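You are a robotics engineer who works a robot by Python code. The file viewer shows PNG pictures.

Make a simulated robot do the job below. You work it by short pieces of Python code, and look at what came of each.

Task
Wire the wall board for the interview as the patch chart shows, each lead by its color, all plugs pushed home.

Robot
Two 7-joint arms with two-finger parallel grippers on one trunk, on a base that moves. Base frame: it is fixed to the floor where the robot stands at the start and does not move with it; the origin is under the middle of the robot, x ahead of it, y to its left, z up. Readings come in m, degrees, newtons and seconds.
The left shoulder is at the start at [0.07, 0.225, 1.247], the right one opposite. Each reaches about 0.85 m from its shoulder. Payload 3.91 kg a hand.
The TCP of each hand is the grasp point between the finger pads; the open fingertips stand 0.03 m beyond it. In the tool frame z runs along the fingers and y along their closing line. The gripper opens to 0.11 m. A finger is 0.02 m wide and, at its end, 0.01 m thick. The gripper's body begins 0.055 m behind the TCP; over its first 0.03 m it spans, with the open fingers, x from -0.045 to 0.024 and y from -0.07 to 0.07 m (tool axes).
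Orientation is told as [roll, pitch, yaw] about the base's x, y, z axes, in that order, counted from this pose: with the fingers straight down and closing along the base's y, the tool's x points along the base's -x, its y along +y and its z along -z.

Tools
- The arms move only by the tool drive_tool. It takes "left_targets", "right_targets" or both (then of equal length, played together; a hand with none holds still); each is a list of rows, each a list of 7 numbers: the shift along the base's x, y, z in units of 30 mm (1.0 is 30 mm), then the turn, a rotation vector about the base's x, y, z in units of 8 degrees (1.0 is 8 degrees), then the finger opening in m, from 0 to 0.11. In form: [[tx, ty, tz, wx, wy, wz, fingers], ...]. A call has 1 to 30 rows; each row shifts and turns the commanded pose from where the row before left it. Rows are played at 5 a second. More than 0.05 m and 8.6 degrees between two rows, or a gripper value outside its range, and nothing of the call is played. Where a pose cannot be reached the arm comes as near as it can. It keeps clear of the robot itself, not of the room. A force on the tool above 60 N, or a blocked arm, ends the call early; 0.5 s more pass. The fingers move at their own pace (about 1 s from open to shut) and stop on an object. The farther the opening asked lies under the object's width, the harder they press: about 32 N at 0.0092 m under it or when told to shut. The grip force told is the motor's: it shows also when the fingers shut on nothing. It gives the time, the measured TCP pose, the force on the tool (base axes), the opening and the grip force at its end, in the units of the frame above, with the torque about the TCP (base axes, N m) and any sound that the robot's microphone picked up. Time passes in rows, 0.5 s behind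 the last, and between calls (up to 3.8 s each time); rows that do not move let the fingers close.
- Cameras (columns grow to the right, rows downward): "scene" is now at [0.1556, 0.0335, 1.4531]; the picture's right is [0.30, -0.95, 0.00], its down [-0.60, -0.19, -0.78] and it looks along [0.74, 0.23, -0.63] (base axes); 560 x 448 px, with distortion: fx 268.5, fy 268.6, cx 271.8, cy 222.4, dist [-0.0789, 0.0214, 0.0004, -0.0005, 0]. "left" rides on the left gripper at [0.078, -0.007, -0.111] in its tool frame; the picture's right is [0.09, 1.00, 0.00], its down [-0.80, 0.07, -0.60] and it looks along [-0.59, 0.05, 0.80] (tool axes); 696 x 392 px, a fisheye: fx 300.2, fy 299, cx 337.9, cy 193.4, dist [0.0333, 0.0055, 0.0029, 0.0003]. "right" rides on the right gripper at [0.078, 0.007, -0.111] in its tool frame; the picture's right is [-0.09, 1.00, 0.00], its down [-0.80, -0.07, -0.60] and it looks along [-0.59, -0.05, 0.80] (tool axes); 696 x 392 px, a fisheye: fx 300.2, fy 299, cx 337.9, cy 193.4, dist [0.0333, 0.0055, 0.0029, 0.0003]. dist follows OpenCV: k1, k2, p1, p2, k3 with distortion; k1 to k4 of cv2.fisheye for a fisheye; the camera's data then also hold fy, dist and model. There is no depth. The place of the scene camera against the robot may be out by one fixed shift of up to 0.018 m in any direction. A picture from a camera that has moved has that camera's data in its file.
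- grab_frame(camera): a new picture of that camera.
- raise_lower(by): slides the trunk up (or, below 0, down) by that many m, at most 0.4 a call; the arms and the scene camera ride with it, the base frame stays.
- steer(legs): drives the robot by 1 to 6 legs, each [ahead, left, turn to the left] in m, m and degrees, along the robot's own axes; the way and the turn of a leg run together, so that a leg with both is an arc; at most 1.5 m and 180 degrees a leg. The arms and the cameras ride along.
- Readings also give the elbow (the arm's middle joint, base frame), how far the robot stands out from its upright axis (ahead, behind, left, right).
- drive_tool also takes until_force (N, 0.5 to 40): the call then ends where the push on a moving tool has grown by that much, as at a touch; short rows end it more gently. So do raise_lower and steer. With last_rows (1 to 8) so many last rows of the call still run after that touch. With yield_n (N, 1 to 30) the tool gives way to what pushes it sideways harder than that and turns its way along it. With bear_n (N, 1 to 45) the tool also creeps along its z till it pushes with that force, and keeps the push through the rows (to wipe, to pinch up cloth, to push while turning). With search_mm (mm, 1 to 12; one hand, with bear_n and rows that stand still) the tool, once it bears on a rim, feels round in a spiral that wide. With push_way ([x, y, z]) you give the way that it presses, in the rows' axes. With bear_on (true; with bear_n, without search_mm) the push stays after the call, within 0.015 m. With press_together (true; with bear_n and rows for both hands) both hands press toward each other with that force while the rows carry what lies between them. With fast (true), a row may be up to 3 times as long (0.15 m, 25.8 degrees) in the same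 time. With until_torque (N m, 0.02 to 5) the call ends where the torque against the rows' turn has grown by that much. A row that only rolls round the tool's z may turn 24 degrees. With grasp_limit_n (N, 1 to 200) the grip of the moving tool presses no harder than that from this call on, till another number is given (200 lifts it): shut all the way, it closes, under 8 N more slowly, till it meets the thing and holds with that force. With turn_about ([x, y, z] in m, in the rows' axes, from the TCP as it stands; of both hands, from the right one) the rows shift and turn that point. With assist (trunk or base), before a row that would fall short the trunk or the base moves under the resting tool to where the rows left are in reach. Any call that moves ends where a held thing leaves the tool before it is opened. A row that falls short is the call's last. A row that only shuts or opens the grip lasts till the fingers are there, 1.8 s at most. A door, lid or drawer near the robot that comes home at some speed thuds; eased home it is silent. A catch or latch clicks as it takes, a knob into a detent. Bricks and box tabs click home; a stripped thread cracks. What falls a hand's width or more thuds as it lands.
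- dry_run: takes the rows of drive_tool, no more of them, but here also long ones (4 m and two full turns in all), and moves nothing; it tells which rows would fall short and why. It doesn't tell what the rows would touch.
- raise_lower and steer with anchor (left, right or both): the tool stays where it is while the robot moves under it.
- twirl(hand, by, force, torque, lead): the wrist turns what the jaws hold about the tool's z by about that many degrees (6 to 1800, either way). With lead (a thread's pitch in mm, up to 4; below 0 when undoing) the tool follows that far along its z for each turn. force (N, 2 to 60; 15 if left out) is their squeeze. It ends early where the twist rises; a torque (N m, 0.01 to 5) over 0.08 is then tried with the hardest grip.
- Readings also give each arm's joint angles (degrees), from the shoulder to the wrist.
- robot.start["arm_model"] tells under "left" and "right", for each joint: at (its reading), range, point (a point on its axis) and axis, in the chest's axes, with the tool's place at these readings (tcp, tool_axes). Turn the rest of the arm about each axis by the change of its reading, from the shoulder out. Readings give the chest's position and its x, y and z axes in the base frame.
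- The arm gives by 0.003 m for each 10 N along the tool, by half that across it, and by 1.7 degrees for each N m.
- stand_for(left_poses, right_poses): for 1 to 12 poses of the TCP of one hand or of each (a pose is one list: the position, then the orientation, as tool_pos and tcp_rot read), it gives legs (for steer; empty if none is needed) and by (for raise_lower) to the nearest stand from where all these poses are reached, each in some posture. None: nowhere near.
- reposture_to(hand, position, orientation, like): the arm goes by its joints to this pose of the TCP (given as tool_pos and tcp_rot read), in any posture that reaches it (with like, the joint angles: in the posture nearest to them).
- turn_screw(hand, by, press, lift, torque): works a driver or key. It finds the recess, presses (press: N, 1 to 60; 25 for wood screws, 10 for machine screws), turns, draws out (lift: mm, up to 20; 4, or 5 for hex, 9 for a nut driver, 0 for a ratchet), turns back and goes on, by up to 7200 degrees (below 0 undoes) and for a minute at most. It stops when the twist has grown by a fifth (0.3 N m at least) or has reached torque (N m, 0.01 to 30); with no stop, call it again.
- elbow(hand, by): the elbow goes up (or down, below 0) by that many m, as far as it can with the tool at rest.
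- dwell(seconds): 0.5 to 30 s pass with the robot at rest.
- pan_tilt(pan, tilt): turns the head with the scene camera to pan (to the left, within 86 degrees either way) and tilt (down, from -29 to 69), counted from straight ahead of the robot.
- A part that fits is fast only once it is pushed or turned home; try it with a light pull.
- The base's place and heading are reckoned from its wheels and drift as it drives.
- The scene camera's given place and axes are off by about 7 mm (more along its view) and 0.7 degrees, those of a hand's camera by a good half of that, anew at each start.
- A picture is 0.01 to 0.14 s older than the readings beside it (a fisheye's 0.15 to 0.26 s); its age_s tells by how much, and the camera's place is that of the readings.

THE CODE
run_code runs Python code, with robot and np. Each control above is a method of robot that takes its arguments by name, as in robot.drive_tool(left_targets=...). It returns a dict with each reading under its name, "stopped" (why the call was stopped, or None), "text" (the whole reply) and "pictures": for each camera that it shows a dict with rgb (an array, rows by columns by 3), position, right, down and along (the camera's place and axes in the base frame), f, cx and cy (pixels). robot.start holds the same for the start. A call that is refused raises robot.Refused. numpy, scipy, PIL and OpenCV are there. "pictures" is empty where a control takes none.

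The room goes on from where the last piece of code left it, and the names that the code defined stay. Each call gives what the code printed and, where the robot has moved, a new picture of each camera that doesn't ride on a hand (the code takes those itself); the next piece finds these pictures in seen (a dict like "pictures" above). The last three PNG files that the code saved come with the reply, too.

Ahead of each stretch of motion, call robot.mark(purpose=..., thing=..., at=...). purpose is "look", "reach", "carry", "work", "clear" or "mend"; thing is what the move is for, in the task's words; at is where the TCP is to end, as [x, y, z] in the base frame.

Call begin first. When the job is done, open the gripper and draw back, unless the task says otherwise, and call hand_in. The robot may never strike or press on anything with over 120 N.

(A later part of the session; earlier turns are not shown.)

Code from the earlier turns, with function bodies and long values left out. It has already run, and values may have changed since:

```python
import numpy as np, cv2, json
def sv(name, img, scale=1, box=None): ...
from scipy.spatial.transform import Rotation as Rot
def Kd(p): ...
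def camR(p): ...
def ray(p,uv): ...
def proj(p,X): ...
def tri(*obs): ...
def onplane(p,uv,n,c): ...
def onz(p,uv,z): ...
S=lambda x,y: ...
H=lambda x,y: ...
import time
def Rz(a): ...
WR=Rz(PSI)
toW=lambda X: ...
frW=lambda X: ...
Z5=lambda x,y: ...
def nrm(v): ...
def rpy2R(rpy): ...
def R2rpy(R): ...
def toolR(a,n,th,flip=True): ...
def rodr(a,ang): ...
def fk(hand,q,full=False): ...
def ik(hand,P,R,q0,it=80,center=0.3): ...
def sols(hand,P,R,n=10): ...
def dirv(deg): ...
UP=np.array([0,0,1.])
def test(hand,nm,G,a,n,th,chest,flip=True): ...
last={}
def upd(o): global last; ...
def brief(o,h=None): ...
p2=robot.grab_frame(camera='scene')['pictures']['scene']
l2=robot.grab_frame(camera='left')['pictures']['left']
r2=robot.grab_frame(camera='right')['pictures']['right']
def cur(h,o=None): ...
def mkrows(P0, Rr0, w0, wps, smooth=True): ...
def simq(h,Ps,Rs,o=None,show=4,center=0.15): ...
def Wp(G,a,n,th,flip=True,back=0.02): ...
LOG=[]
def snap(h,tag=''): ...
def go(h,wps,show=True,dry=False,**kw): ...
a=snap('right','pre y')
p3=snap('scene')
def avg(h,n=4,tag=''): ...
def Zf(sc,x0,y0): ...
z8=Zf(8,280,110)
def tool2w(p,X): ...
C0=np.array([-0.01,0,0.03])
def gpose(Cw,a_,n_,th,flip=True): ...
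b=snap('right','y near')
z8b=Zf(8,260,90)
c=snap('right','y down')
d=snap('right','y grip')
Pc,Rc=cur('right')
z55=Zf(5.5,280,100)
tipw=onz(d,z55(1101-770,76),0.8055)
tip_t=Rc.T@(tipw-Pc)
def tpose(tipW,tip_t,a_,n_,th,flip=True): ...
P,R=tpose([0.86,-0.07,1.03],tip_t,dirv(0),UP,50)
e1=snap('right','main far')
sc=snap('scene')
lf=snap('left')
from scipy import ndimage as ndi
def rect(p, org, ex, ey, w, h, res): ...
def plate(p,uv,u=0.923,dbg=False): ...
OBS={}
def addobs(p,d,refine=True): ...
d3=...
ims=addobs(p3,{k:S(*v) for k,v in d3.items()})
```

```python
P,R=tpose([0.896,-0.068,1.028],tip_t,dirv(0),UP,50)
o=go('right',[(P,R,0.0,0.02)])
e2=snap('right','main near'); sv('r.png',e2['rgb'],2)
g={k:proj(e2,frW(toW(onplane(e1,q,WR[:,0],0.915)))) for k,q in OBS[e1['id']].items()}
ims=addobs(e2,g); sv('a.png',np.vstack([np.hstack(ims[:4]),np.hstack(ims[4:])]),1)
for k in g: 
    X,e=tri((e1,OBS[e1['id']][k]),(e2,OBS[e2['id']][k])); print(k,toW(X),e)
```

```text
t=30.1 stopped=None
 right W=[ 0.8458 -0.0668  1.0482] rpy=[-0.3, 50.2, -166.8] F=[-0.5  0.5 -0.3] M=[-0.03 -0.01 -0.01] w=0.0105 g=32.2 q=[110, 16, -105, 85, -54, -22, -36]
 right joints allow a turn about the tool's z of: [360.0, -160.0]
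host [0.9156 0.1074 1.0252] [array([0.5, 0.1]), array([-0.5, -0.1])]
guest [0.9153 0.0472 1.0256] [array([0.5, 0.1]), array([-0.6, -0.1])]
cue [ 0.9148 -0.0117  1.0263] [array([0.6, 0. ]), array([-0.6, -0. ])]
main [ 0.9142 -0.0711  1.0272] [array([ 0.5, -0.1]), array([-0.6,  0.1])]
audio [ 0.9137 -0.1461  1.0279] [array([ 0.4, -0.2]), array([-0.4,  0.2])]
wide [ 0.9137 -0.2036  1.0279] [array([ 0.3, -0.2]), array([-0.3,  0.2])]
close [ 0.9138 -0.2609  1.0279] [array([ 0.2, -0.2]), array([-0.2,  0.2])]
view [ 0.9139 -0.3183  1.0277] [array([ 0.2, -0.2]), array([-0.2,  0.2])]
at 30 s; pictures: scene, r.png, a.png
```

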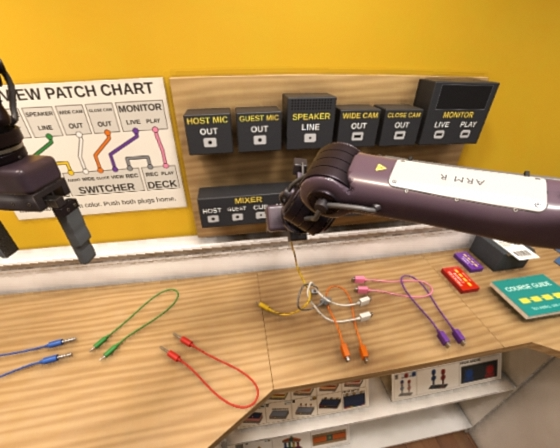

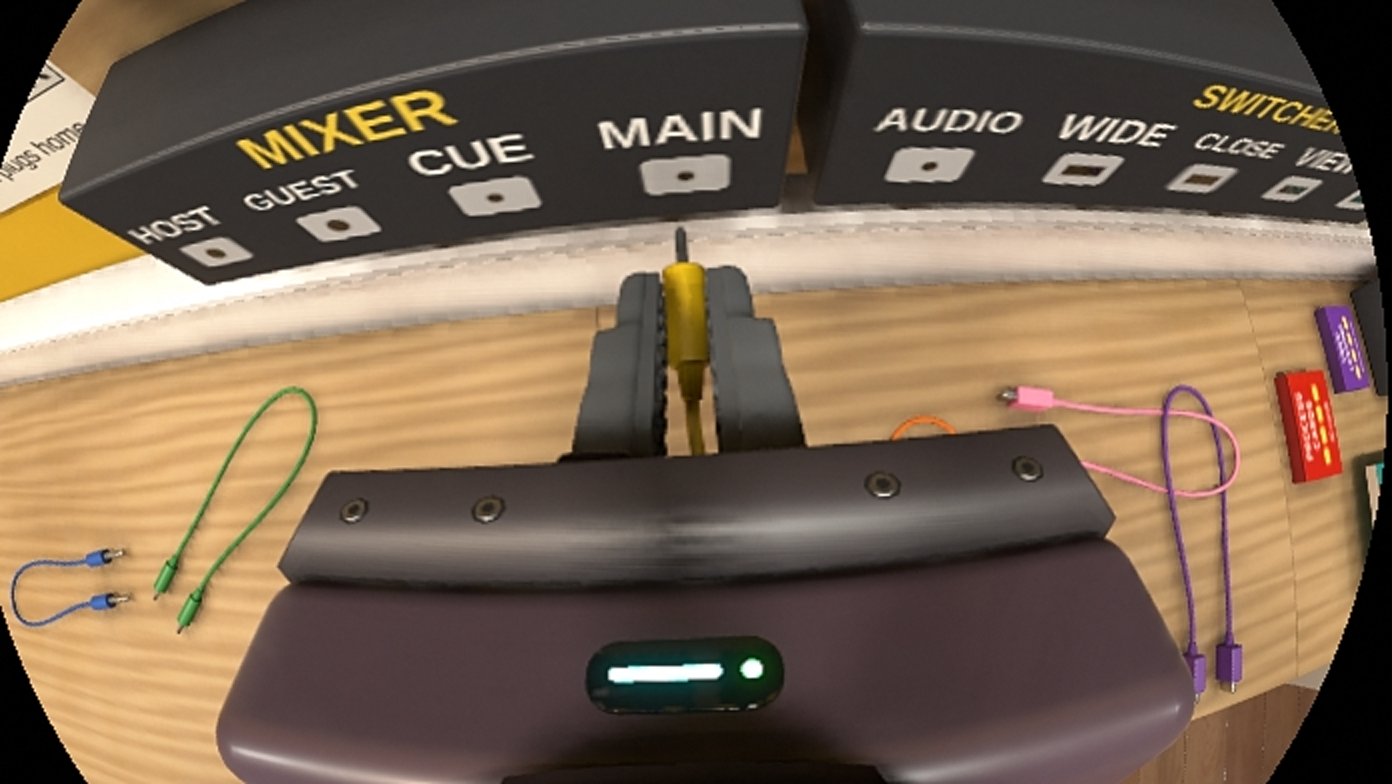

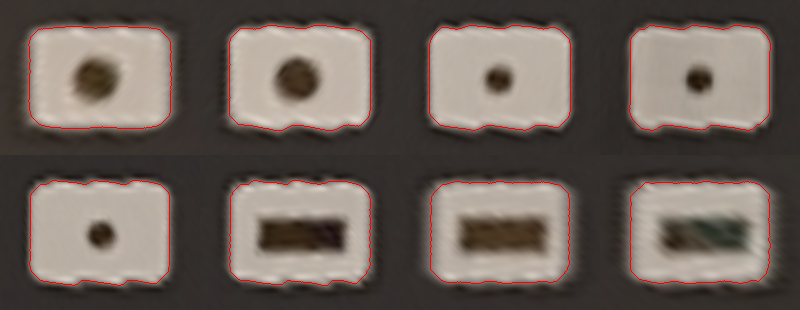

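```python
for nm,p,cam in [('p2',p2,'scene'),('l2',l2,'left'),('r2',r2,'right')]:
    p['cam']=cam; p['id']=len(LOG); p['tag']=nm; p['base']=last['robot x, y, heading']; p.pop('tcp',None); p.pop('R',None); LOG.append(p)
HUE=dict(red=(0,10),green=(65,25),blue=(110,15),pink=(171,9),purple=(139,14),orange=(11,4),yellow=(25,5))
def cmask(im,col):
    hsv=cv2.cvtColor(im,cv2.COLOR_RGB2HSV).astype(int); h0,dh=HUE[col]
    dd=np.abs((hsv[...,0]-h0+90)%180-90)
    smin=dict(red=165,green=90,blue=70,pink=60,purple=60,orange=175,yellow=190)[col]
    if col=='red': dh=6
    return (dd<=dh)&(hsv[...,1]>=smin)
def blob(p,XW,col,rad=0.0036):
    XW=np.array(XW,float)
    for it in range(2):
        dv=nrm(XW-toW(p['position'])); ex=nrm(np.cross(dv,[0.3,0.2,1])); ey=np.cross(dv,ex)
        im,X=rect(p,XW,ex,ey,0.06,0.06,0.0004)
        m=cmask(im,col); m=ndi.binary_fill_holes(ndi.binary_closing(m,iterations=2))
        r_=int(rad/0.0004); m=cv2.morphologyEx(m.astype(np.uint8),cv2.MORPH_OPEN,cv2.getStructuringElement(cv2.MORPH_ELLIPSE,(2*r_+1,)*2))>0
        lb,n=ndi.label(m)
        if n==0: return None,im
        cs=np.array(ndi.center_of_mass(m,lb,range(1,n+1))); k=np.argmin(np.linalg.norm(cs-75,axis=1))+1
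        m=lb==k; XW=X[m].mean(0)
    im=im.copy(); im[m^ndi.binary_erosion(m)]=255
    return proj(p,frW(XW)),im
FE=dict(red1=([0.742,0.186,0.807],'red'),red2=([0.709,0.211,0.807],'red'),green1=([0.766,0.389,0.806],'green'),green2=([0.740,0.357,0.806],'green'),blue1=([0.778,0.495,0.807],'blue'),blue2=([0.737,0.492,0.807],'blue'),pink1=([0.873,-0.292,0.811],'pink'),pink2=([0.835,-0.282,0.811],'pink'),pur1=([0.668,-0.42,0.811],'purple'),pur2=([0.665,-0.46,0.811],'purple'))
use={r2['id']:['red1','red2','green1','green2','blue1','blue2','pink1','pink2','pur2'],l2['id']:['red1','red2','green1','green2','blue1','blue2','pink1','pink2'],a['id']:['red1','red2','green1','green2','pink1','pink2','pur1'],b['id']:['red1','red2','pink1','pink2'],c['id']:['red1','red2','pink1','pink2'],e1['id']:['green1','green2','blue1','blue2','pink1','pink2','pur1','pur2'],e2['id']:['green1','green2','blue1','blue2','pink1','pur2'],p3['id']:['red1','red2','green1','green2','blue1','blue2','pur1','pur2'],p2['id']:['red1','red2','green1','green2','blue1','blue2','pink1','pink2','pur1','pur2']}
rowsim=[]
for i,ks in use.items():
    ims=[]
    for k in ks:
        q,im=blob(LOG[i],*FE[k]); ims.append(im)
        if q is not None: OBS.setdefault(i,{})[k]=q
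        else: print('miss',i,k)
    rowsim.append(np.hstack(ims+[ims[0]*0]*(10-len(ims))))
sv('a.png',np.vstack(rowsim))
```

```text
at 30 s; pictures: a.png
```

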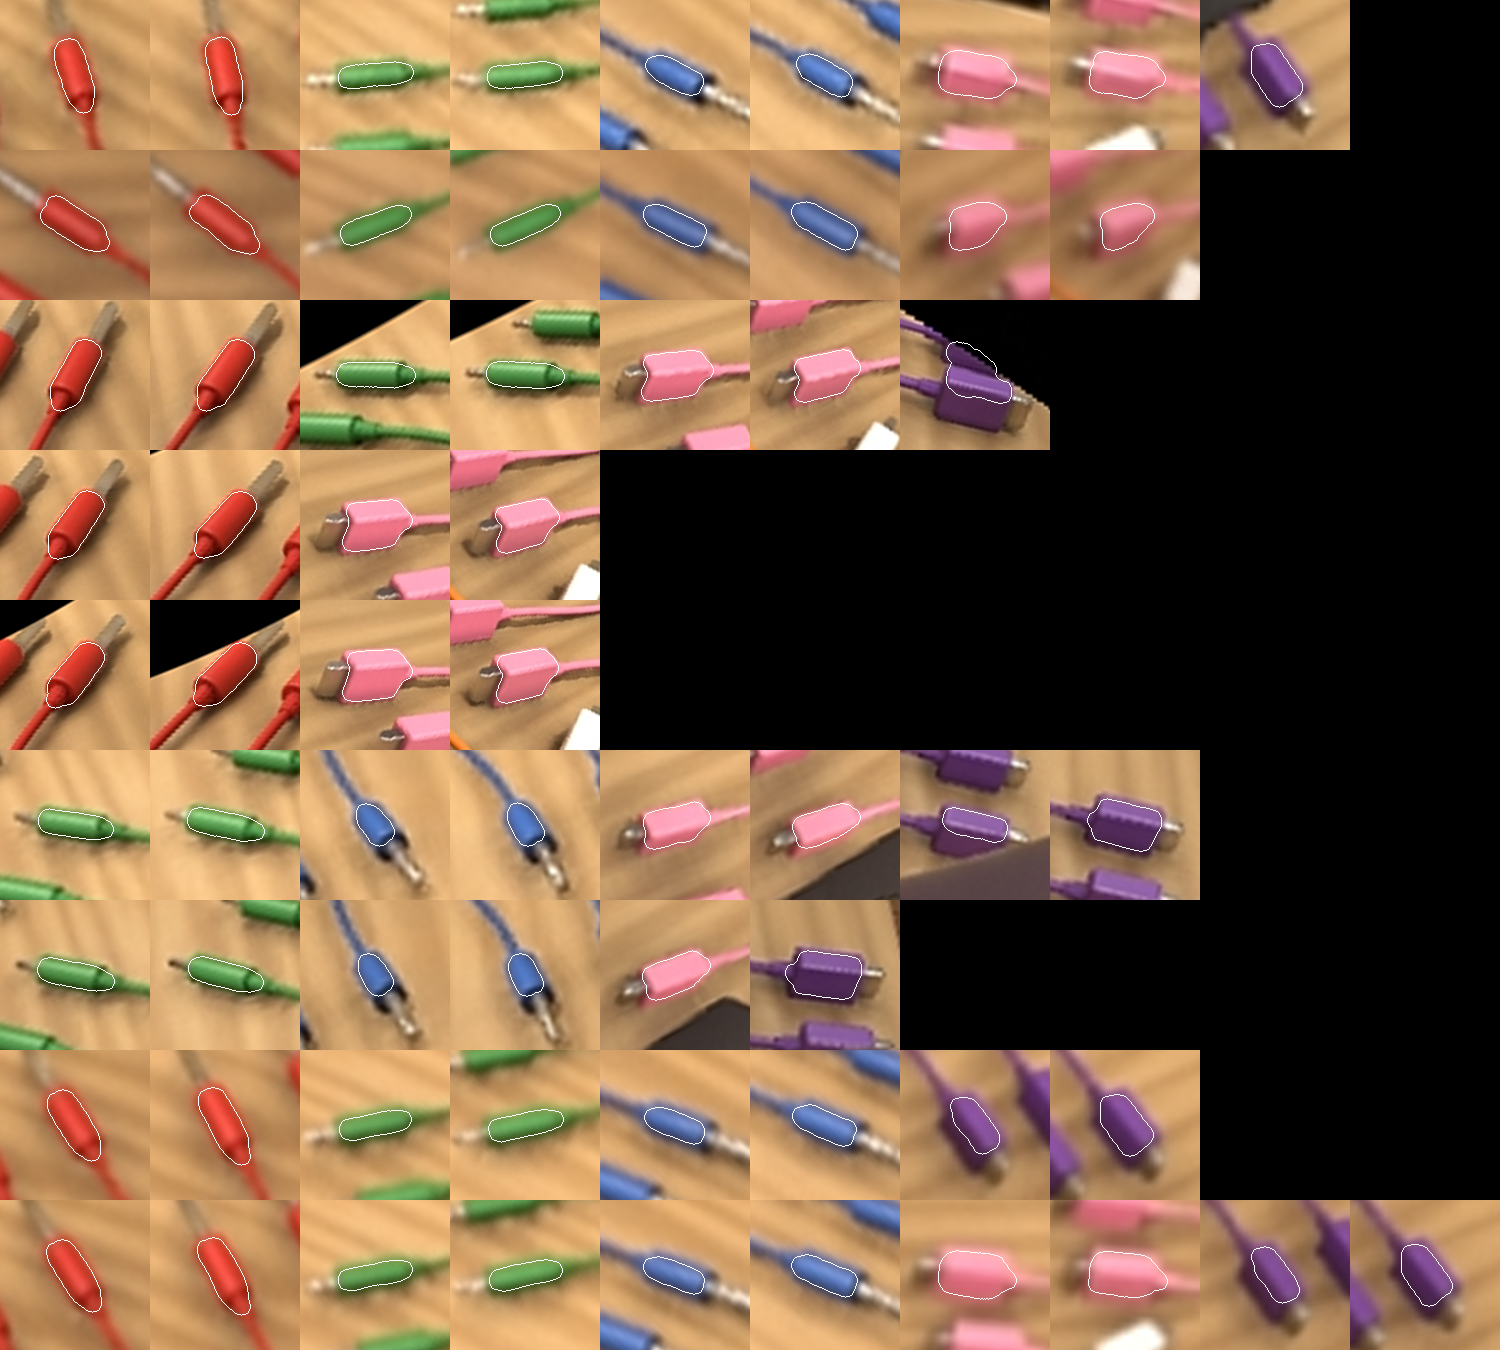

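```python
for i,k in [(a['id'],'pur1'),(e1['id'],'pur1'),(e1['id'],'blue1'),(e1['id'],'blue2'),(e2['id'],'blue1'),(e2['id'],'blue2')]: OBS[i].pop(k)
sv('a.png',np.vstack([np.hstack([r2['rgb'][135:185,215:265],r2['rgb'][120:170,425:475]]),np.hstack([l2['rgb'][115:165,195:245],l2['rgb'][135:185,420:470]])]),12)
```

```text
at 30 s; pictures: a.png
```

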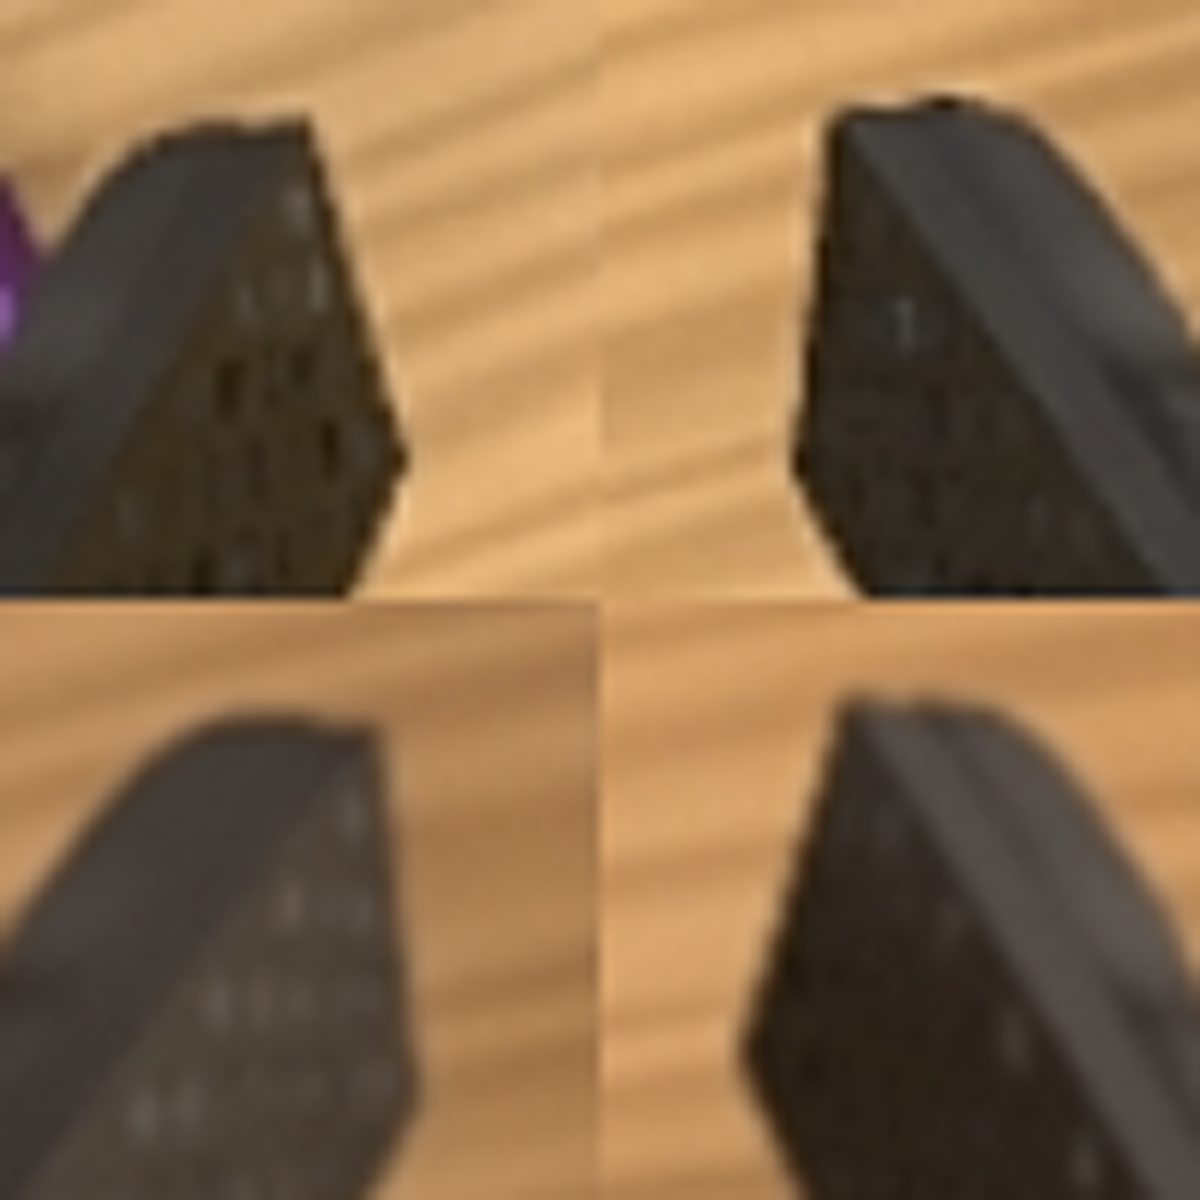

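```python
def orth(R):
    u,s,vt=np.linalg.svd(R); return u@vt
pr=[p for p in LOG if p['cam']=='right' and 'R' in p]
for p in pr: print(p['tag'],p['R'].T@(p['position']-p['tcp']),np.degrees(Rot.from_matrix(p['R'].T@camR(p)).as_rotvec()))
NOM={'right':(np.array([0.078,0.007,-0.111]),orth(np.mean([p['R'].T@camR(p) for p in pr],0)))}
Mi=np.diag([1,-1,1.]); NOM['left']=(np.array([0.078,-0.007,-0.111]),Mi@NOM['right'][1]@np.diag([-1,1,1.]))
print(NOM, lf['R'].T@camR(lf), lf['R'].T@(lf['position']-lf['tcp']))
f12=lambda x,y,x0,y0:Zf(12,x0,y0)(x,y)
FING=[('right',-1,1,0.11,f12(309,117,215,135)),('right',-1,-1,0.11,f12(410,465,215,135)),('right',1,1,0.11,f12(229,105,425,120)),('right',1,-1,0.11,f12(192,462,425,120)),
('left',-1,1,0.11,f12(383,122,195,115)),('left',-1,-1,0.11,f12(421,500,195,115)),('left',1,1,0.11,f12(238,97,420,135)),('left',1,-1,0.11,f12(141,448,420,135)),
('right',-1,1,0.0245,z8b(460,381)),('right',1,1,0.0245,z8b(847,347)),('right',-1,1,0.0303,z8(257,226)),('right',1,1,0.0303,z8(729,186))]
LOW=['host','guest','cue','main','audio','wide','close','view','srec','drec','dplay']; UPP=['hostmic','guestmic','speaker','widecam','closecam','live','mplay']
V0={k:toW(onplane(p3,q,WR[:,0],0.915))[1] for k,q in OBS[p3['id']].items() if k in LOW+UPP}
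FEZ=dict(red1=.007,red2=.007,blue1=.007,blue2=.007,green1=.0055,green2=.0055,pink1=.0105,pink2=.0105,pur1=.0105,pur2=.0105)
STATE={}
def stand_key(p): return tuple(np.round(p['base'],2)) if 'stand' not in p else p['stand']
for p in LOG: p['stand']=0
STAND=0
def corrected(p,st,own=True):
    m=st.get('m_'+p['cam'],np.zeros(6)); R=camR(p); pos=np.array(p['position'],float)
    if p['cam']!='scene' and p.get('R') is not None:
        Rt=p['R']@NOM[p['cam']][1]; R=orth(R+Rt); pos=(pos+p['tcp']+p['R']@NOM[p['cam']][0])/2
    pos=pos+R@m[:3]; R=R@rv2R(m[3:])
    n=st.get('p_%d'%p['id']) if own else None
    if n is not None:
        piv=p['tcp'] if p.get('tcp') is not None else pos
        Rn=rv2R(n[3:]); pos=piv+Rn@(pos-piv)+n[:3]; R=Rn@R
    q=dict(p); q['position']=pos; q['right'],q['down'],q['along']=R.T; return q
def rv2R(v):
    a_=np.linalg.norm(v); return np.eye(3) if a_<1e-12 else rodr(v/a_,a_)
def drift(X,st,stand):
    dd=st.get('s_%d'%stand)
    if dd is None: return X
    c_=np.array([0.9,-0.2,1.1]); return c_+(X-c_)@rv2R(dd[3:]).T+dd[:3]
def point(k,st,stand):
    if k in V0:
        B=st['board']; v=st['v_'+k][0]
        X=np.array([B[0]+B[1]*(v+0.2)+(B[4] if k in UPP else 0),v,(B[3] if k in UPP else B[2])+B[5]*(v+0.2)])
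    else: X=st['f_'+k]
    return drift(X,st,stand)
def BA(ids=None,verbose=True,fixed=()):
    ids=[i for i in (ids or OBS) if OBS.get(i)]
    spec={}
    for cm,sp,sr in [('right',.003,.3),('left',.003,.3),('scene',.012,.6)]: spec['m_'+cm]=(np.zeros(6),np.r_[[sp]*3,[np.radians(sr)]*3])
    spec['board']=(np.array([0.915,0,1.027,1.213,0,0]),np.array([.03,.03,.03,.03,.0005,.002]))
    spec['fing']=(np.array([0.009,0.03,0.0]),np.array([.001,.0007,.0003])); spec['table']=(np.array([0.80]),np.array([0.0012]))
    for k in V0: spec['v_'+k]=(np.array([V0[k]]),np.array([0.03]))
    for i in ids:
        p=LOG[i]; spec['p_%d'%i]=(np.zeros(6),np.r_[[.0003]*3,[np.radians(.1)]*3]*(1 if p['cam']!='scene' else 1.5))
        if p['stand']>0: spec['s_%d'%p['stand']]=(np.zeros(6),np.r_[.01,.01,.001,np.radians([.1,.1,1])])
        for k in OBS[i]:
            if k not in V0: spec['f_'+k]=(np.array(FE[k][0]),np.array([.05]*3))
    keys=[k for k in spec if not (k in fixed and k in STATE)]; sl={}; n=0
    for k in keys: sl[k]=slice(n,n+len(spec[k][0])); n+=len(spec[k][0])
    mu=np.concatenate([spec[k][0] for k in keys]); sg=np.concatenate([spec[k][1] for k in keys])
    x0=np.concatenate([STATE.get(k,spec[k][0]) for k in keys])
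    def unpack(y):
        x=mu+y*sg; st=dict(STATE); st.update({k:x[sl[k]] for k in keys}); return st
    def rpic(i,st):
        p=LOG[i]; q=corrected(p,st); ks=list(OBS[i])
        e=proj(q,frW(np.array([point(k,st,p['stand']) for k in ks])))-np.array([OBS[i][k] for k in ks])
        return (e/np.array([0.25 if k in V0 else 0.9 for k in ks])[:,None]).ravel()
    def rmisc(st):
        out=[]
        for h,sy,sx,w,uv in FING:
            m=st['m_'+h]; pos,R=NOM[h]; q=dict(r2); q['position']=pos+R@m[:3]; q['right'],q['down'],q['along']=(R@rv2R(m[3:])).T
            out+=list((proj(q,[sx*st['fing'][0],sy*(w/2+st['fing'][2]),st['fing'][1]])-uv)/0.5)
        for k in FEZ:
            if 'f_'+k in st: out.append((st['f_'+k][2]-st['table'][0]-FEZ[k])/0.0012)
        return np.array(out)
    def deps(i):
        p=LOG[i]; return [k for k in ['m_'+p['cam'],'p_%d'%i,'board','s_%d'%p['stand']]+[('v_' if k in V0 else 'f_')+k for k in OBS[i]] if k in sl]
    y=(x0-mu)/sg
    for it in range(5):
        Hh=np.eye(n); g_=y.copy(); st=unpack(y)
        for fn,dk in [(lambda s,i=i:rpic(i,s),deps(i)) for i in ids]+[(rmisc,[k for k in keys if k[:2] in('m_','f_') or k in('fing','table')])]:
            r_=fn(st); idx=[];J=[]
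            for k in dk:
                for j in range(sl[k].start,sl[k].stop):
                    s2=dict(st); v=st[k].copy(); v[j-sl[k].start]+=1e-6; s2[k]=v
                    J.append((fn(s2)-r_)/1e-6*sg[j]); idx.append(j)
            J=np.array(J).T; w=1/np.sqrt(1+(r_/2)**2)
            Hh[np.ix_(idx,idx)]+=J.T@(J*w[:,None]); g_[idx]+=J.T@(w*r_)
        dy=np.linalg.solve(Hh,g_); y-=dy
        if np.abs(dy).max()<0.01: break
    st=unpack(y); STATE.update(st); sd=np.sqrt(np.diag(np.linalg.inv(Hh)))*sg
    if verbose:
        for k in keys:
            if k[:2] in('m_','s_'): print(k,st[k][:3]*1000,np.degrees(st[k][3:]),'sd',np.round(sd[sl[k]][:3]*1000,1),np.round(np.degrees(sd[sl[k]][3:]),2))
        print('board',st['board'],'sd',sd[sl['board']] if 'board' in sl else '','fing',st['fing'],'table',st['table'])
        print('rms',{i:round(float(np.sqrt(np.mean(rpic(i,st)**2))),1) for i in ids},'misc',np.round(np.sqrt(np.mean(rmisc(st)**2)),1))
    return st
t0=time.time(); st=BA(); print(time.time()-t0)
for k in LOW+UPP+list(FE): print(k,point(k,st,0))
for p in [a,b,c,e1,e2]: print(p['tag'],st['p_%d'%p['id']][:3]*1000,np.degrees(st['p_%d'%p['id']][3:]))
```

```text
pre y [ 0.0774  0.0066 -0.111 ] [-27.5279 -30.179   91.3756]
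y near [ 0.0784  0.008  -0.1108] [-27.6016 -30.2618  91.479 ]
y down [ 0.079   0.0074 -0.1116] [-27.6133 -30.1845  91.4675]
y grip [ 0.0789  0.0066 -0.1118] [-27.6037 -30.0199  91.4602]
main far [ 0.078   0.0058 -0.1115] [-27.2473 -30.2872  91.3611]
main near [ 0.0789  0.0068 -0.1094] [-27.5947 -30.2567  91.4423]
{'right': (array([ 0.078,  0.007, -0.111]), array([[-0.0873, -0.8012, -0.592 ],
       [ 0.9962, -0.0692, -0.0532],
       [ 0.0016, -0.5944,  0.8042]])), 'left': (array([ 0.078, -0.007, -0.111]), array([[ 0.0873, -0.8012, -0.592 ],
       [ 0.9962,  0.0692,  0.0532],
       [-0.0016, -0.5944,  0.8042]]))} [[ 0.0894 -0.8025 -0.59  ]
 [ 0.996   0.0726  0.0521]
 [ 0.0011 -0.5923  0.8057]] [ 0.0775 -0.0085 -0.1107]
m_right [-2.971   2.3946 -1.718 ] [-0.0994  0.1806  0.1562] sd [0.3 0.6 0.7] [0.12 0.08 0.1 ]
m_left [1.9611 3.1553 6.5302] [ 0.1329  0.2402 -0.1851] sd [0.5 0.7 0.7] [0.17 0.15 0.11]
m_scene [0.7334 8.1979 9.6547] [-0.1154  0.0443  0.2544] sd [2.2 4.6 1.9] [0.39 0.2  0.14]
board [ 0.9073  0.0012  1.0327  1.2131  0.     -0.0002] sd [0.0008 0.0024 0.001  0.0009 0.0005 0.0015] fing [0.0093 0.0299 0.0005] table [0.7991]
rms {5: 0.2, 1: 0.2, 8: 0.1, 11: 0.2, 10: 0.2, 0: 0.3, 2: 0.2, 3: 0.4, 9: 0.1} misc 0.5
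0.39348793029785156
host [0.9076 0.1011 1.0326]
guest [0.9076 0.0439 1.0326]
cue [ 0.9075 -0.0122  1.0326]
main [ 0.9074 -0.0695  1.0327]
audio [ 0.9073 -0.1427  1.0327]
wide [ 0.9073 -0.1991  1.0327]
close [ 0.9072 -0.2553  1.0327]
view [ 0.9071 -0.3114  1.0327]
srec [ 0.9071 -0.3678  1.0327]
drec [ 0.907  -0.4463  1.0327]
dplay [ 0.9069 -0.5065  1.0328]
hostmic [0.9076 0.0861 1.213 ]
guestmic [ 0.9075 -0.0143  1.2131]
speaker [ 0.9074 -0.1201  1.2131]
widecam [ 0.9072 -0.2254  1.2131]
closecam [ 0.9071 -0.3259  1.2131]
live [ 0.907  -0.4266  1.2132]
mplay [ 0.9069 -0.4971  1.2132]
red1 [0.7445 0.1848 0.8059]
red2 [0.7121 0.2094 0.8059]
green1 [0.7686 0.3893 0.8048]
green2 [0.7434 0.3576 0.8049]
blue1 [0.7755 0.4978 0.8061]
blue2 [0.7353 0.4897 0.8062]
pink1 [ 0.8726 -0.2914  0.8091]
pink2 [ 0.8337 -0.2842  0.8093]
pur1 [ 0.6595 -0.4131  0.8096]
pur2 [ 0.6567 -0.4507  0.8097]
pre y [ 0.114  -0.0357 -0.0706] [-0.0573 -0.0421 -0.0316]
y near [-0.0777 -0.0246 -0.0213] [-0.0003  0.0092  0.0193]
y down [0.0578 0.059  0.1809] [ 0.0235 -0.0022  0.049 ]
main far [0.1411 0.1644 0.1012] [-0.0102 -0.0032  0.0286]
main near [-0.1943 -0.2139 -0.109 ] [ 0.0041  0.0325 -0.0289]
at 30 s; pictures: none, as the robot has not moved
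```

```python
def cp(p): return corrected(p,STATE)
def toolcam(h):
    m=STATE['m_'+h]; pos,R=NOM[h]; q=dict(r2); q['position']=pos+R@m[:3]; q['right'],q['down'],q['along']=(R@rv2R(m[3:])).T; return q
def est_tcp(p):
    q=cp(p); t=toolcam(p['cam']); R=camR(q)@camR(t).T; return q['position']-R@t['position'],R
for p in (c,d):
    P_,R_=est_tcp(p); print(p['tag'],toW(P_),'C0',toW(P_+R_@C0))
tc=toolcam('right'); th=np.radians(50)
a_t=np.array([np.cos(th),0,np.sin(th)]); n_t=np.array([np.sin(th),0,-np.cos(th)])
for hgt in (0.0050,0.0055,0.006):
    for nm,q in dict(tip=(331,74),sh=(337,194),rear=(353,458)).items():
        X=onplane(tc,z55(*q),n_t,n_t@C0+hgt); print(hgt,nm,X,'a',round((X-C0)@a_t,4))
X1=onplane(tc,z55(281,200),n_t,n_t@C0+0.0055);X2=onplane(tc,z55(395,190),n_t,n_t@C0+0.0055); print('dia',np.linalg.norm(X1-X2))
P_,R_=est_tcp(e2); print(toW(P_),toW(cur('right')[0]),R2rpy(R_))
```

```text
y down [ 0.7728 -0.0832  0.8266] C0 [ 0.7892 -0.0812  0.7996]
y grip [ 0.7728 -0.0825  0.8265] C0 [ 0.7893 -0.0805  0.7996]
0.005 tip [ 0.0137 -0.0001  0.0505] a 0.0309
0.005 sh [ 0.0047 -0.0004  0.0397] a 0.0169
0.005 rear [-0.0134 -0.0005  0.0181] a -0.0113
0.0055 tip [ 0.0139 -0.0001  0.05  ] a 0.0307
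0.0055 sh [ 0.0049 -0.0004  0.0392] a 0.0166
0.0055 rear [-0.0131 -0.0005  0.0177] a -0.0115
0.006 tip [ 0.0141 -0.0001  0.0494] a 0.0304
0.006 sh [ 0.0051 -0.0003  0.0387] a 0.0164
0.006 rear [-0.0129 -0.0005  0.0173] a -0.0116
dia 0.011653576700737295
[ 0.8464 -0.0669  1.0479] [ 0.8458 -0.0668  1.0482] [  -0.3272   50.1314 -166.8597]
at 30 s; pictures: none, as the robot has not moved
```

```python
def gorel(h,frm,wps,**kw):
    # frm: best estimate (P,R) of the present pose; wps absolute targets
    rows,Ps,Rs=mkrows(frm[0],frm[1],last[h+'_grip_width'],wps)
    o=upd(robot.drive_tool(**{h+'_targets':rows},**kw)); brief(o,h); return o
def see_board(p,names=None,show=None):
    q=corrected(p,STATE); out={}
    for k in (names or LOW+UPP):
        X=point(k,STATE,p['stand']); uv=proj(q,frW(X))
        if not(8<uv[0]<p['rgb'].shape[1]-8 and 8<uv[1]<p['rgb'].shape[0]-8): continue
        try: u2,im,m=plate(q,uv,u=X[0],dbg=True)
        except Exception as ex: continue
        ar=m.sum()*0.04; ys,xs=np.nonzero(m); bw=(xs.max()-xs.min()+1)*.2; bh=(ys.max()-ys.min()+1)*.2
        ok=23.5<bw<28.5 and 17<bh<21.5 and ar/(bw*bh)>0.88
        if ok: out[k]=u2
        if show is not None:
            im=im.copy(); im[m^ndi.binary_erosion(m)]=[0,255,0] if ok else [255,0,0]; show.append(im)
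    OBS.setdefault(p['id'],{}).update(out); return list(out)
_snap=snap
def snap(h,tag=''):
    p=_snap(h,tag); p['stand']=STAND; return p
tip_t=np.array([0.0141,-0.0001,0.0496])
Sx=point('main',STATE,0)
P,R=tpose(Sx-[0.004,0,0],tip_t,dirv(0),UP,50)
o=gorel('right',est_tcp(e2),[(P,R,0.0,0.006)])
e3=snap('right','main 4mm'); print(see_board(e3)); st=BA(verbose=False)
P_,R_=est_tcp(e3); print('tip-socket',toW(P_+R_@tip_t)-point('main',STATE,0),STATE['board'])
sv('a.png',e3['rgb'],8,(280,70,420,200))
```

```text
t=32.1 stopped=None
 right W=[ 0.8566 -0.0694  1.0537] rpy=[0.4, 50.0, -166.2] F=[-0.2 -0.5 -0.8] M=[ 0.03 -0.02 -0.01] w=0.0105 g=32.2 q=[110, 15, -105, 82, -54, -20, -38]
 right joints allow a turn about the tool's z of: [360.0, -160.0]
['host', 'guest', 'cue', 'main', 'audio', 'wide', 'close', 'view']
tip-socket [-0.0027 -0.0003 -0.0001] [ 0.9073  0.0003  1.0326  1.213   0.     -0.0002]
at 32 s; pictures: scene, a.png
```

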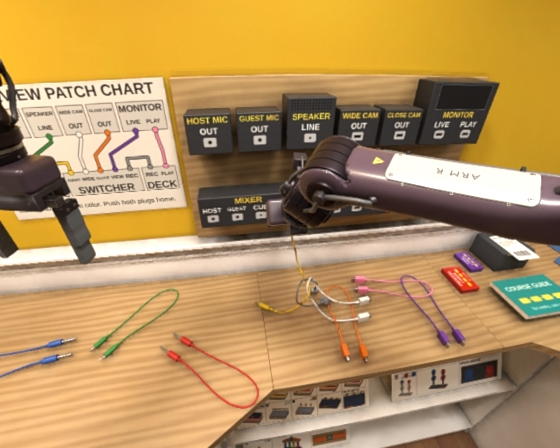

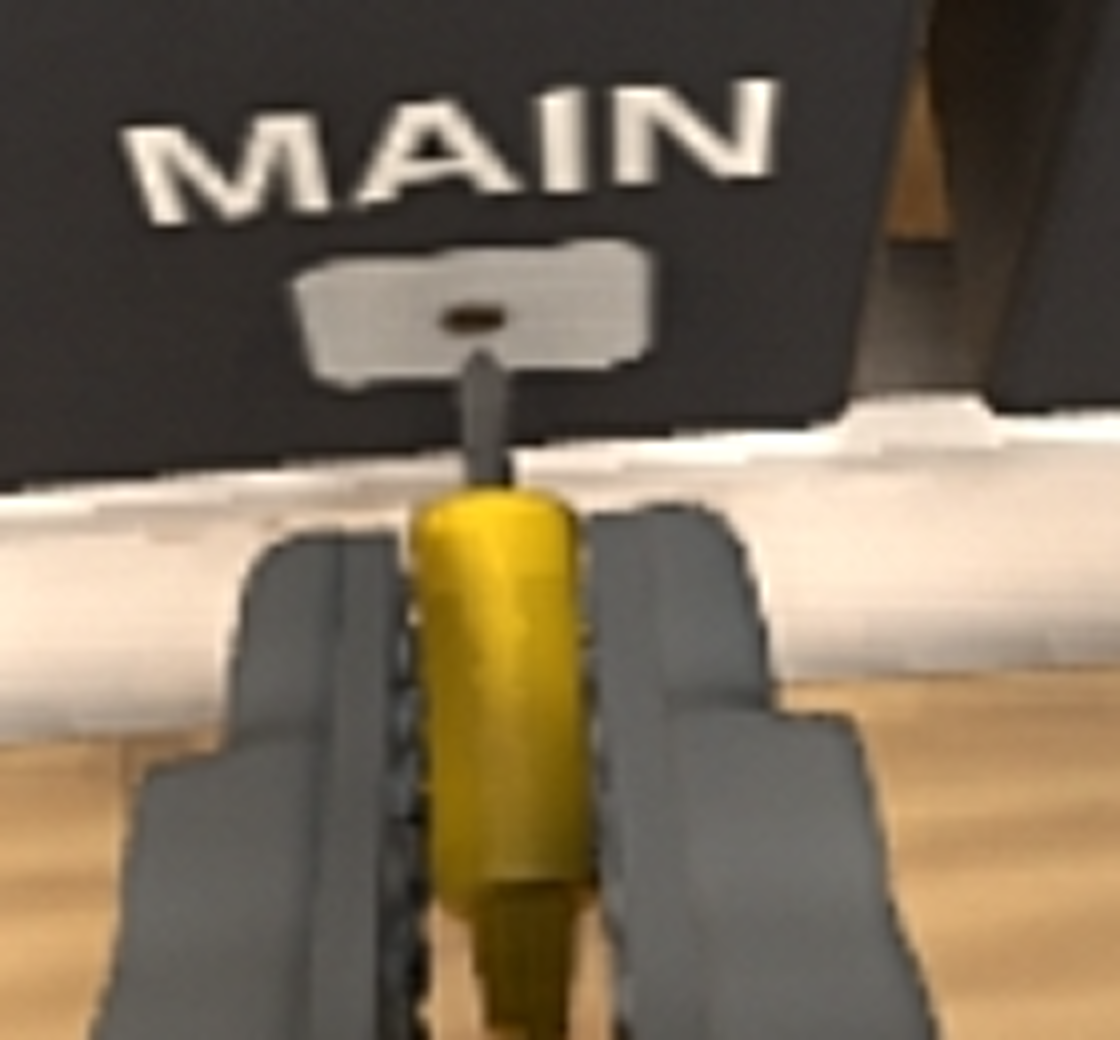

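```python
fr=est_tcp(e3); Sx=point('main',STATE,0)
P1,R=tpose(Sx-[0.002,0,0],tip_t,dirv(0),UP,50); P2,_=tpose(Sx+[0.016,0,0],tip_t,dirv(0),UP,50)
robot.mark(purpose='work',thing='yellow plug into MIXER MAIN',at=list(P2))
o=gorel('right',fr,[(P1,R,0.0,0.002),(P2,R,0.0,0.0015)],until_force=6)
e4=snap('right','main in'); print(see_board(e4,['host','guest','cue','audio','wide','close','view'])); st=BA(verbose=False)
P_,R_=est_tcp(e4); print('tip-socket',toW(P_+R_@tip_t)-point('main',STATE,0))
sv('a.png',e4['rgb'],8,(280,70,420,200))
```

```text
t=35.2 stopped=stopped in row 11 (right hand): the force on the tool changed by as much as was asked; the commanded pose now lies on the row's line, as far along as the tool got
 right W=[ 0.868  -0.0687  1.0556] rpy=[-0.4, 50.1, -166.7] F=[-0.5  2.6  1.6] M=[ 0.05 -0.06  0.1 ] w=0.0105 g=32.2 q=[109, 15, -105, 79, -52, -19, -40]
 right joints allow a turn about the tool's z of: [360.0, -160.0] | stopped in row 11 (right hand): the force on the tool changed by as much as was asked; the commanded pose now lies on the row's line, as far along as the tool got
['host', 'guest', 'cue', 'audio', 'wide', 'close', 'view']
tip-socket [0.0074 0.0001 0.0017]
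at 35 s; pictures: scene, a.png
```

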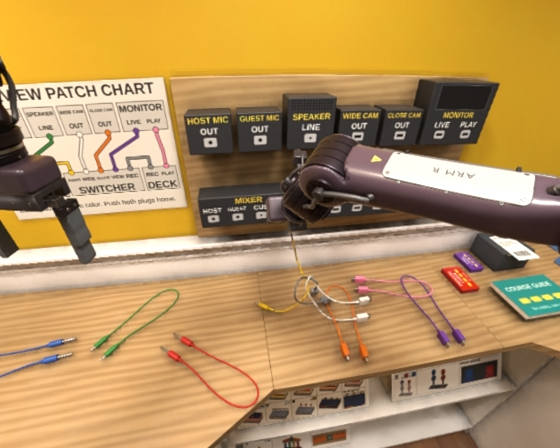

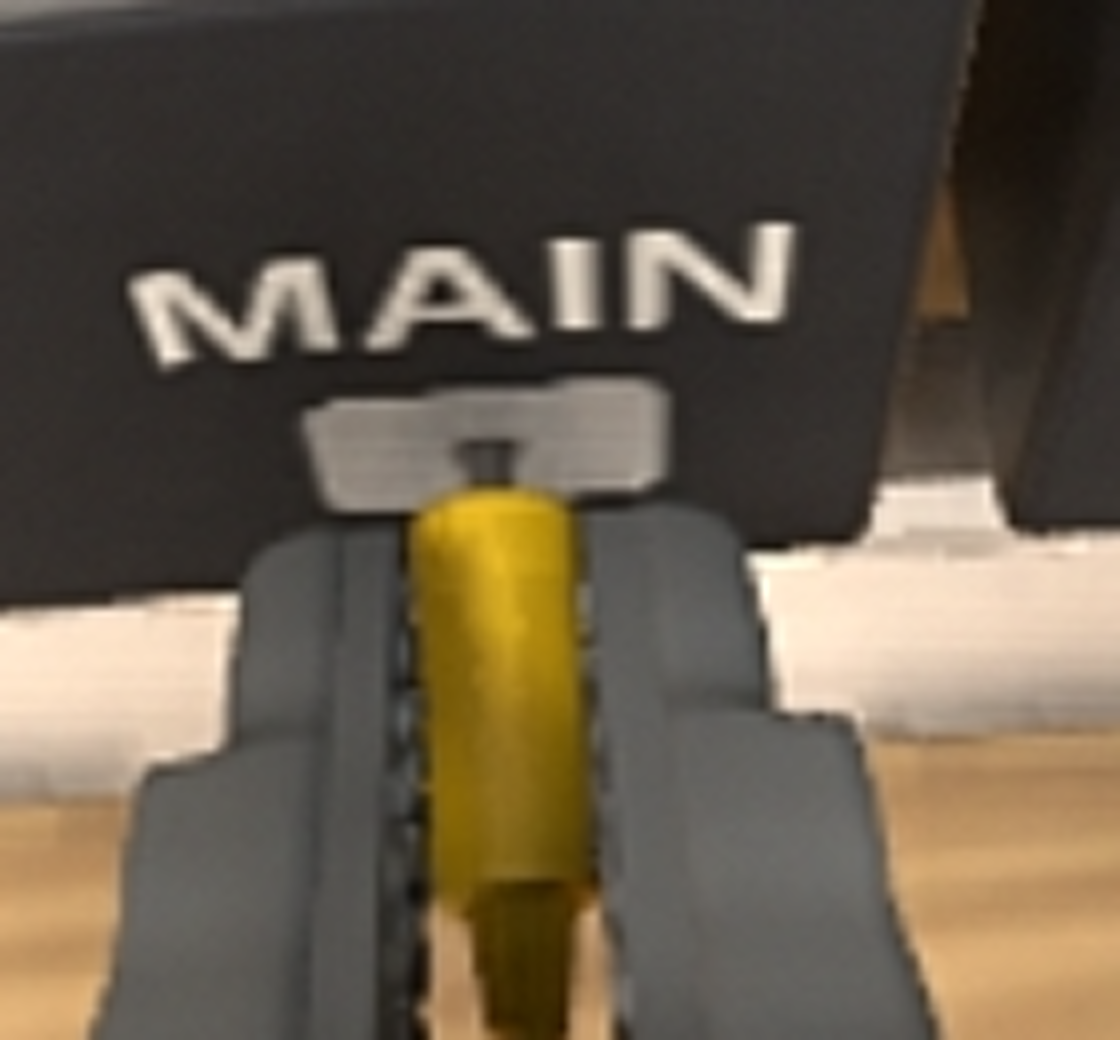

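```python
def rel(h,steps,w,**kw):
    # steps: list of (dW, n rows)
    rows=[]
    for dW,n in steps: rows+=[list(map(float,np.r_[frW(dW)/n/0.03,0,0,0,w]))]*n
    o=upd(robot.drive_tool(**{h+'_targets':rows},**kw)); brief(o,h); return o
o=rel('right',[([0.0,0.0003,0.0002],1),([0.012,0,0],8)],0.0,until_force=18)
e5=snap('right','main in2'); print(see_board(e5,['host','guest','cue','audio','wide','close','view'])); st=BA(verbose=False)
P_,R_=est_tcp(e5); print('tip-socket',toW(P_+R_@tip_t)-point('main',STATE,0))
sv('a.png',e5['rgb'],8,(280,70,420,200))
```

```text
t=38.4 stopped=None
 right W=[ 0.8741 -0.069   1.0565] rpy=[-0.3, 49.5, -166.4] F=[-14.1   0.7   2.8] M=[0.06 0.19 0.04] w=0.0105 g=32.0 q=[109, 13, -105, 76, -52, -18, -41]
 right joints allow a turn about the tool's z of: [360.0, -160.0] | heard: snap
['host', 'guest', 'cue', 'audio', 'wide', 'close', 'view']
tip-socket [0.0134 0.0001 0.0016]
at 39 s; pictures: scene, a.png
```

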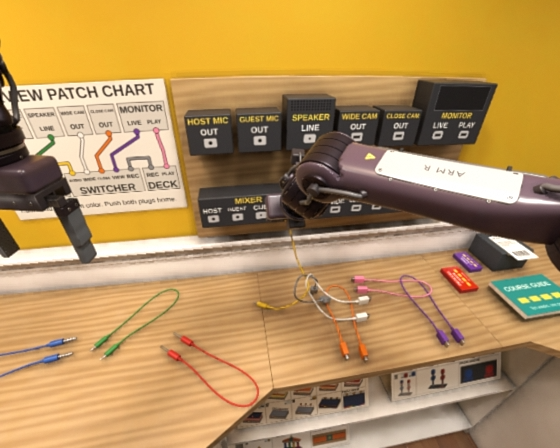

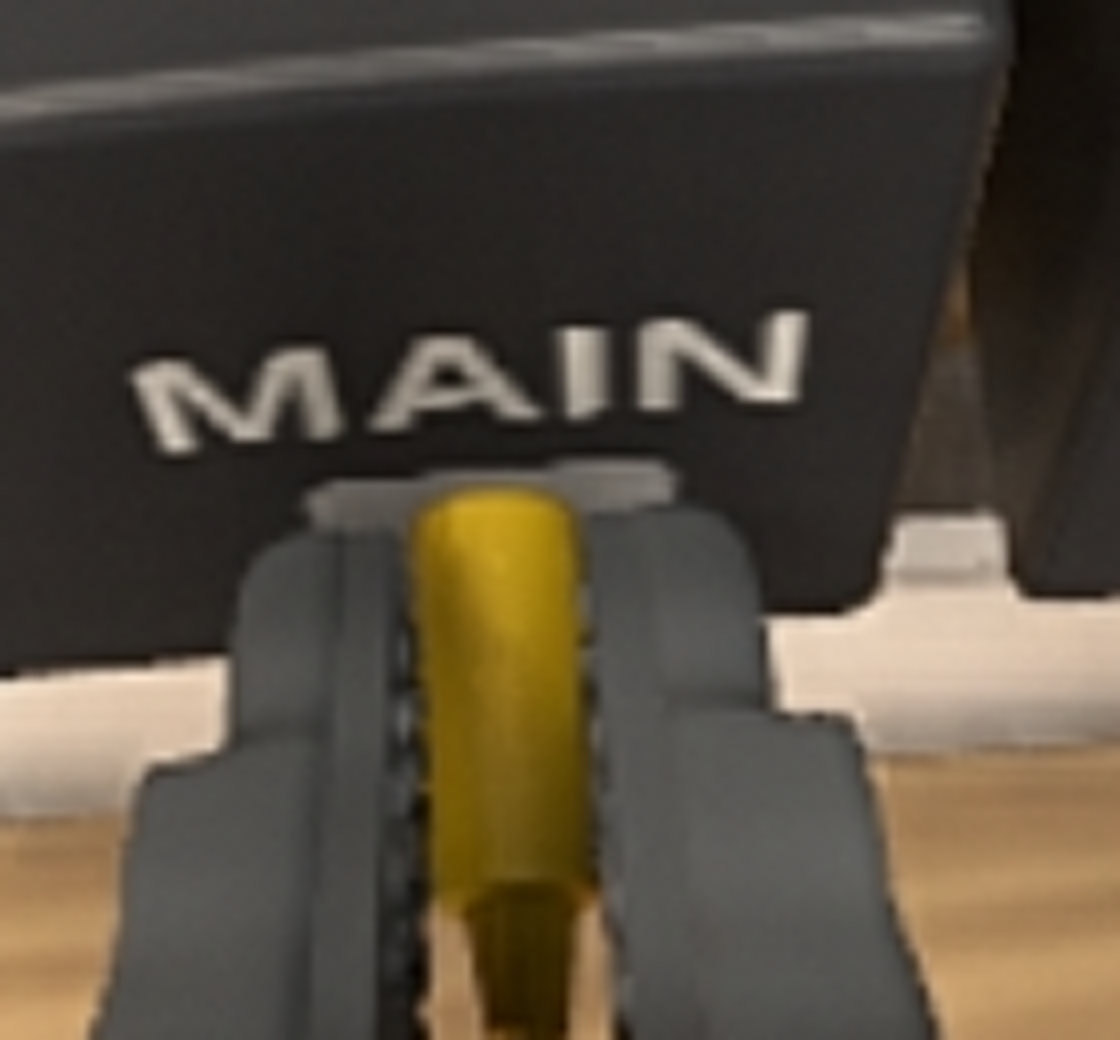

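```python
o=rel('right',[([-0.0072,0,0],3),([0,0,0],2)],0.0)
e6=snap('right','main pull'); print(see_board(e6,['host','guest','cue','audio','wide','close','view'])); st=BA(verbose=False)
P_,R_=est_tcp(e6); print('tip-socket',toW(P_+R_@tip_t)-point('main',STATE,0))
sv('a.png',e6['rgb'],8,(280,70,420,200))
sc=snap('scene'); sv('b.png',sc['rgb'],9,(245,240,385,370))
```

```text
t=39.6 stopped=None
 right W=[ 0.8739 -0.0691  1.0561] rpy=[-0.3, 50.2, -166.7] F=[-0.7  2.8  2.3] M=[ 0.05 -0.01  0.06] w=0.0105 g=32.5 q=[109, 14, -105, 77, -52, -19, -41]
 right joints allow a turn about the tool's z of: [360.0, -160.0]
['host', 'guest', 'cue', 'audio', 'wide', 'close', 'view']
tip-socket [0.0134 0.     0.0018]
at 40 s; pictures: scene, a.png, b.png
```

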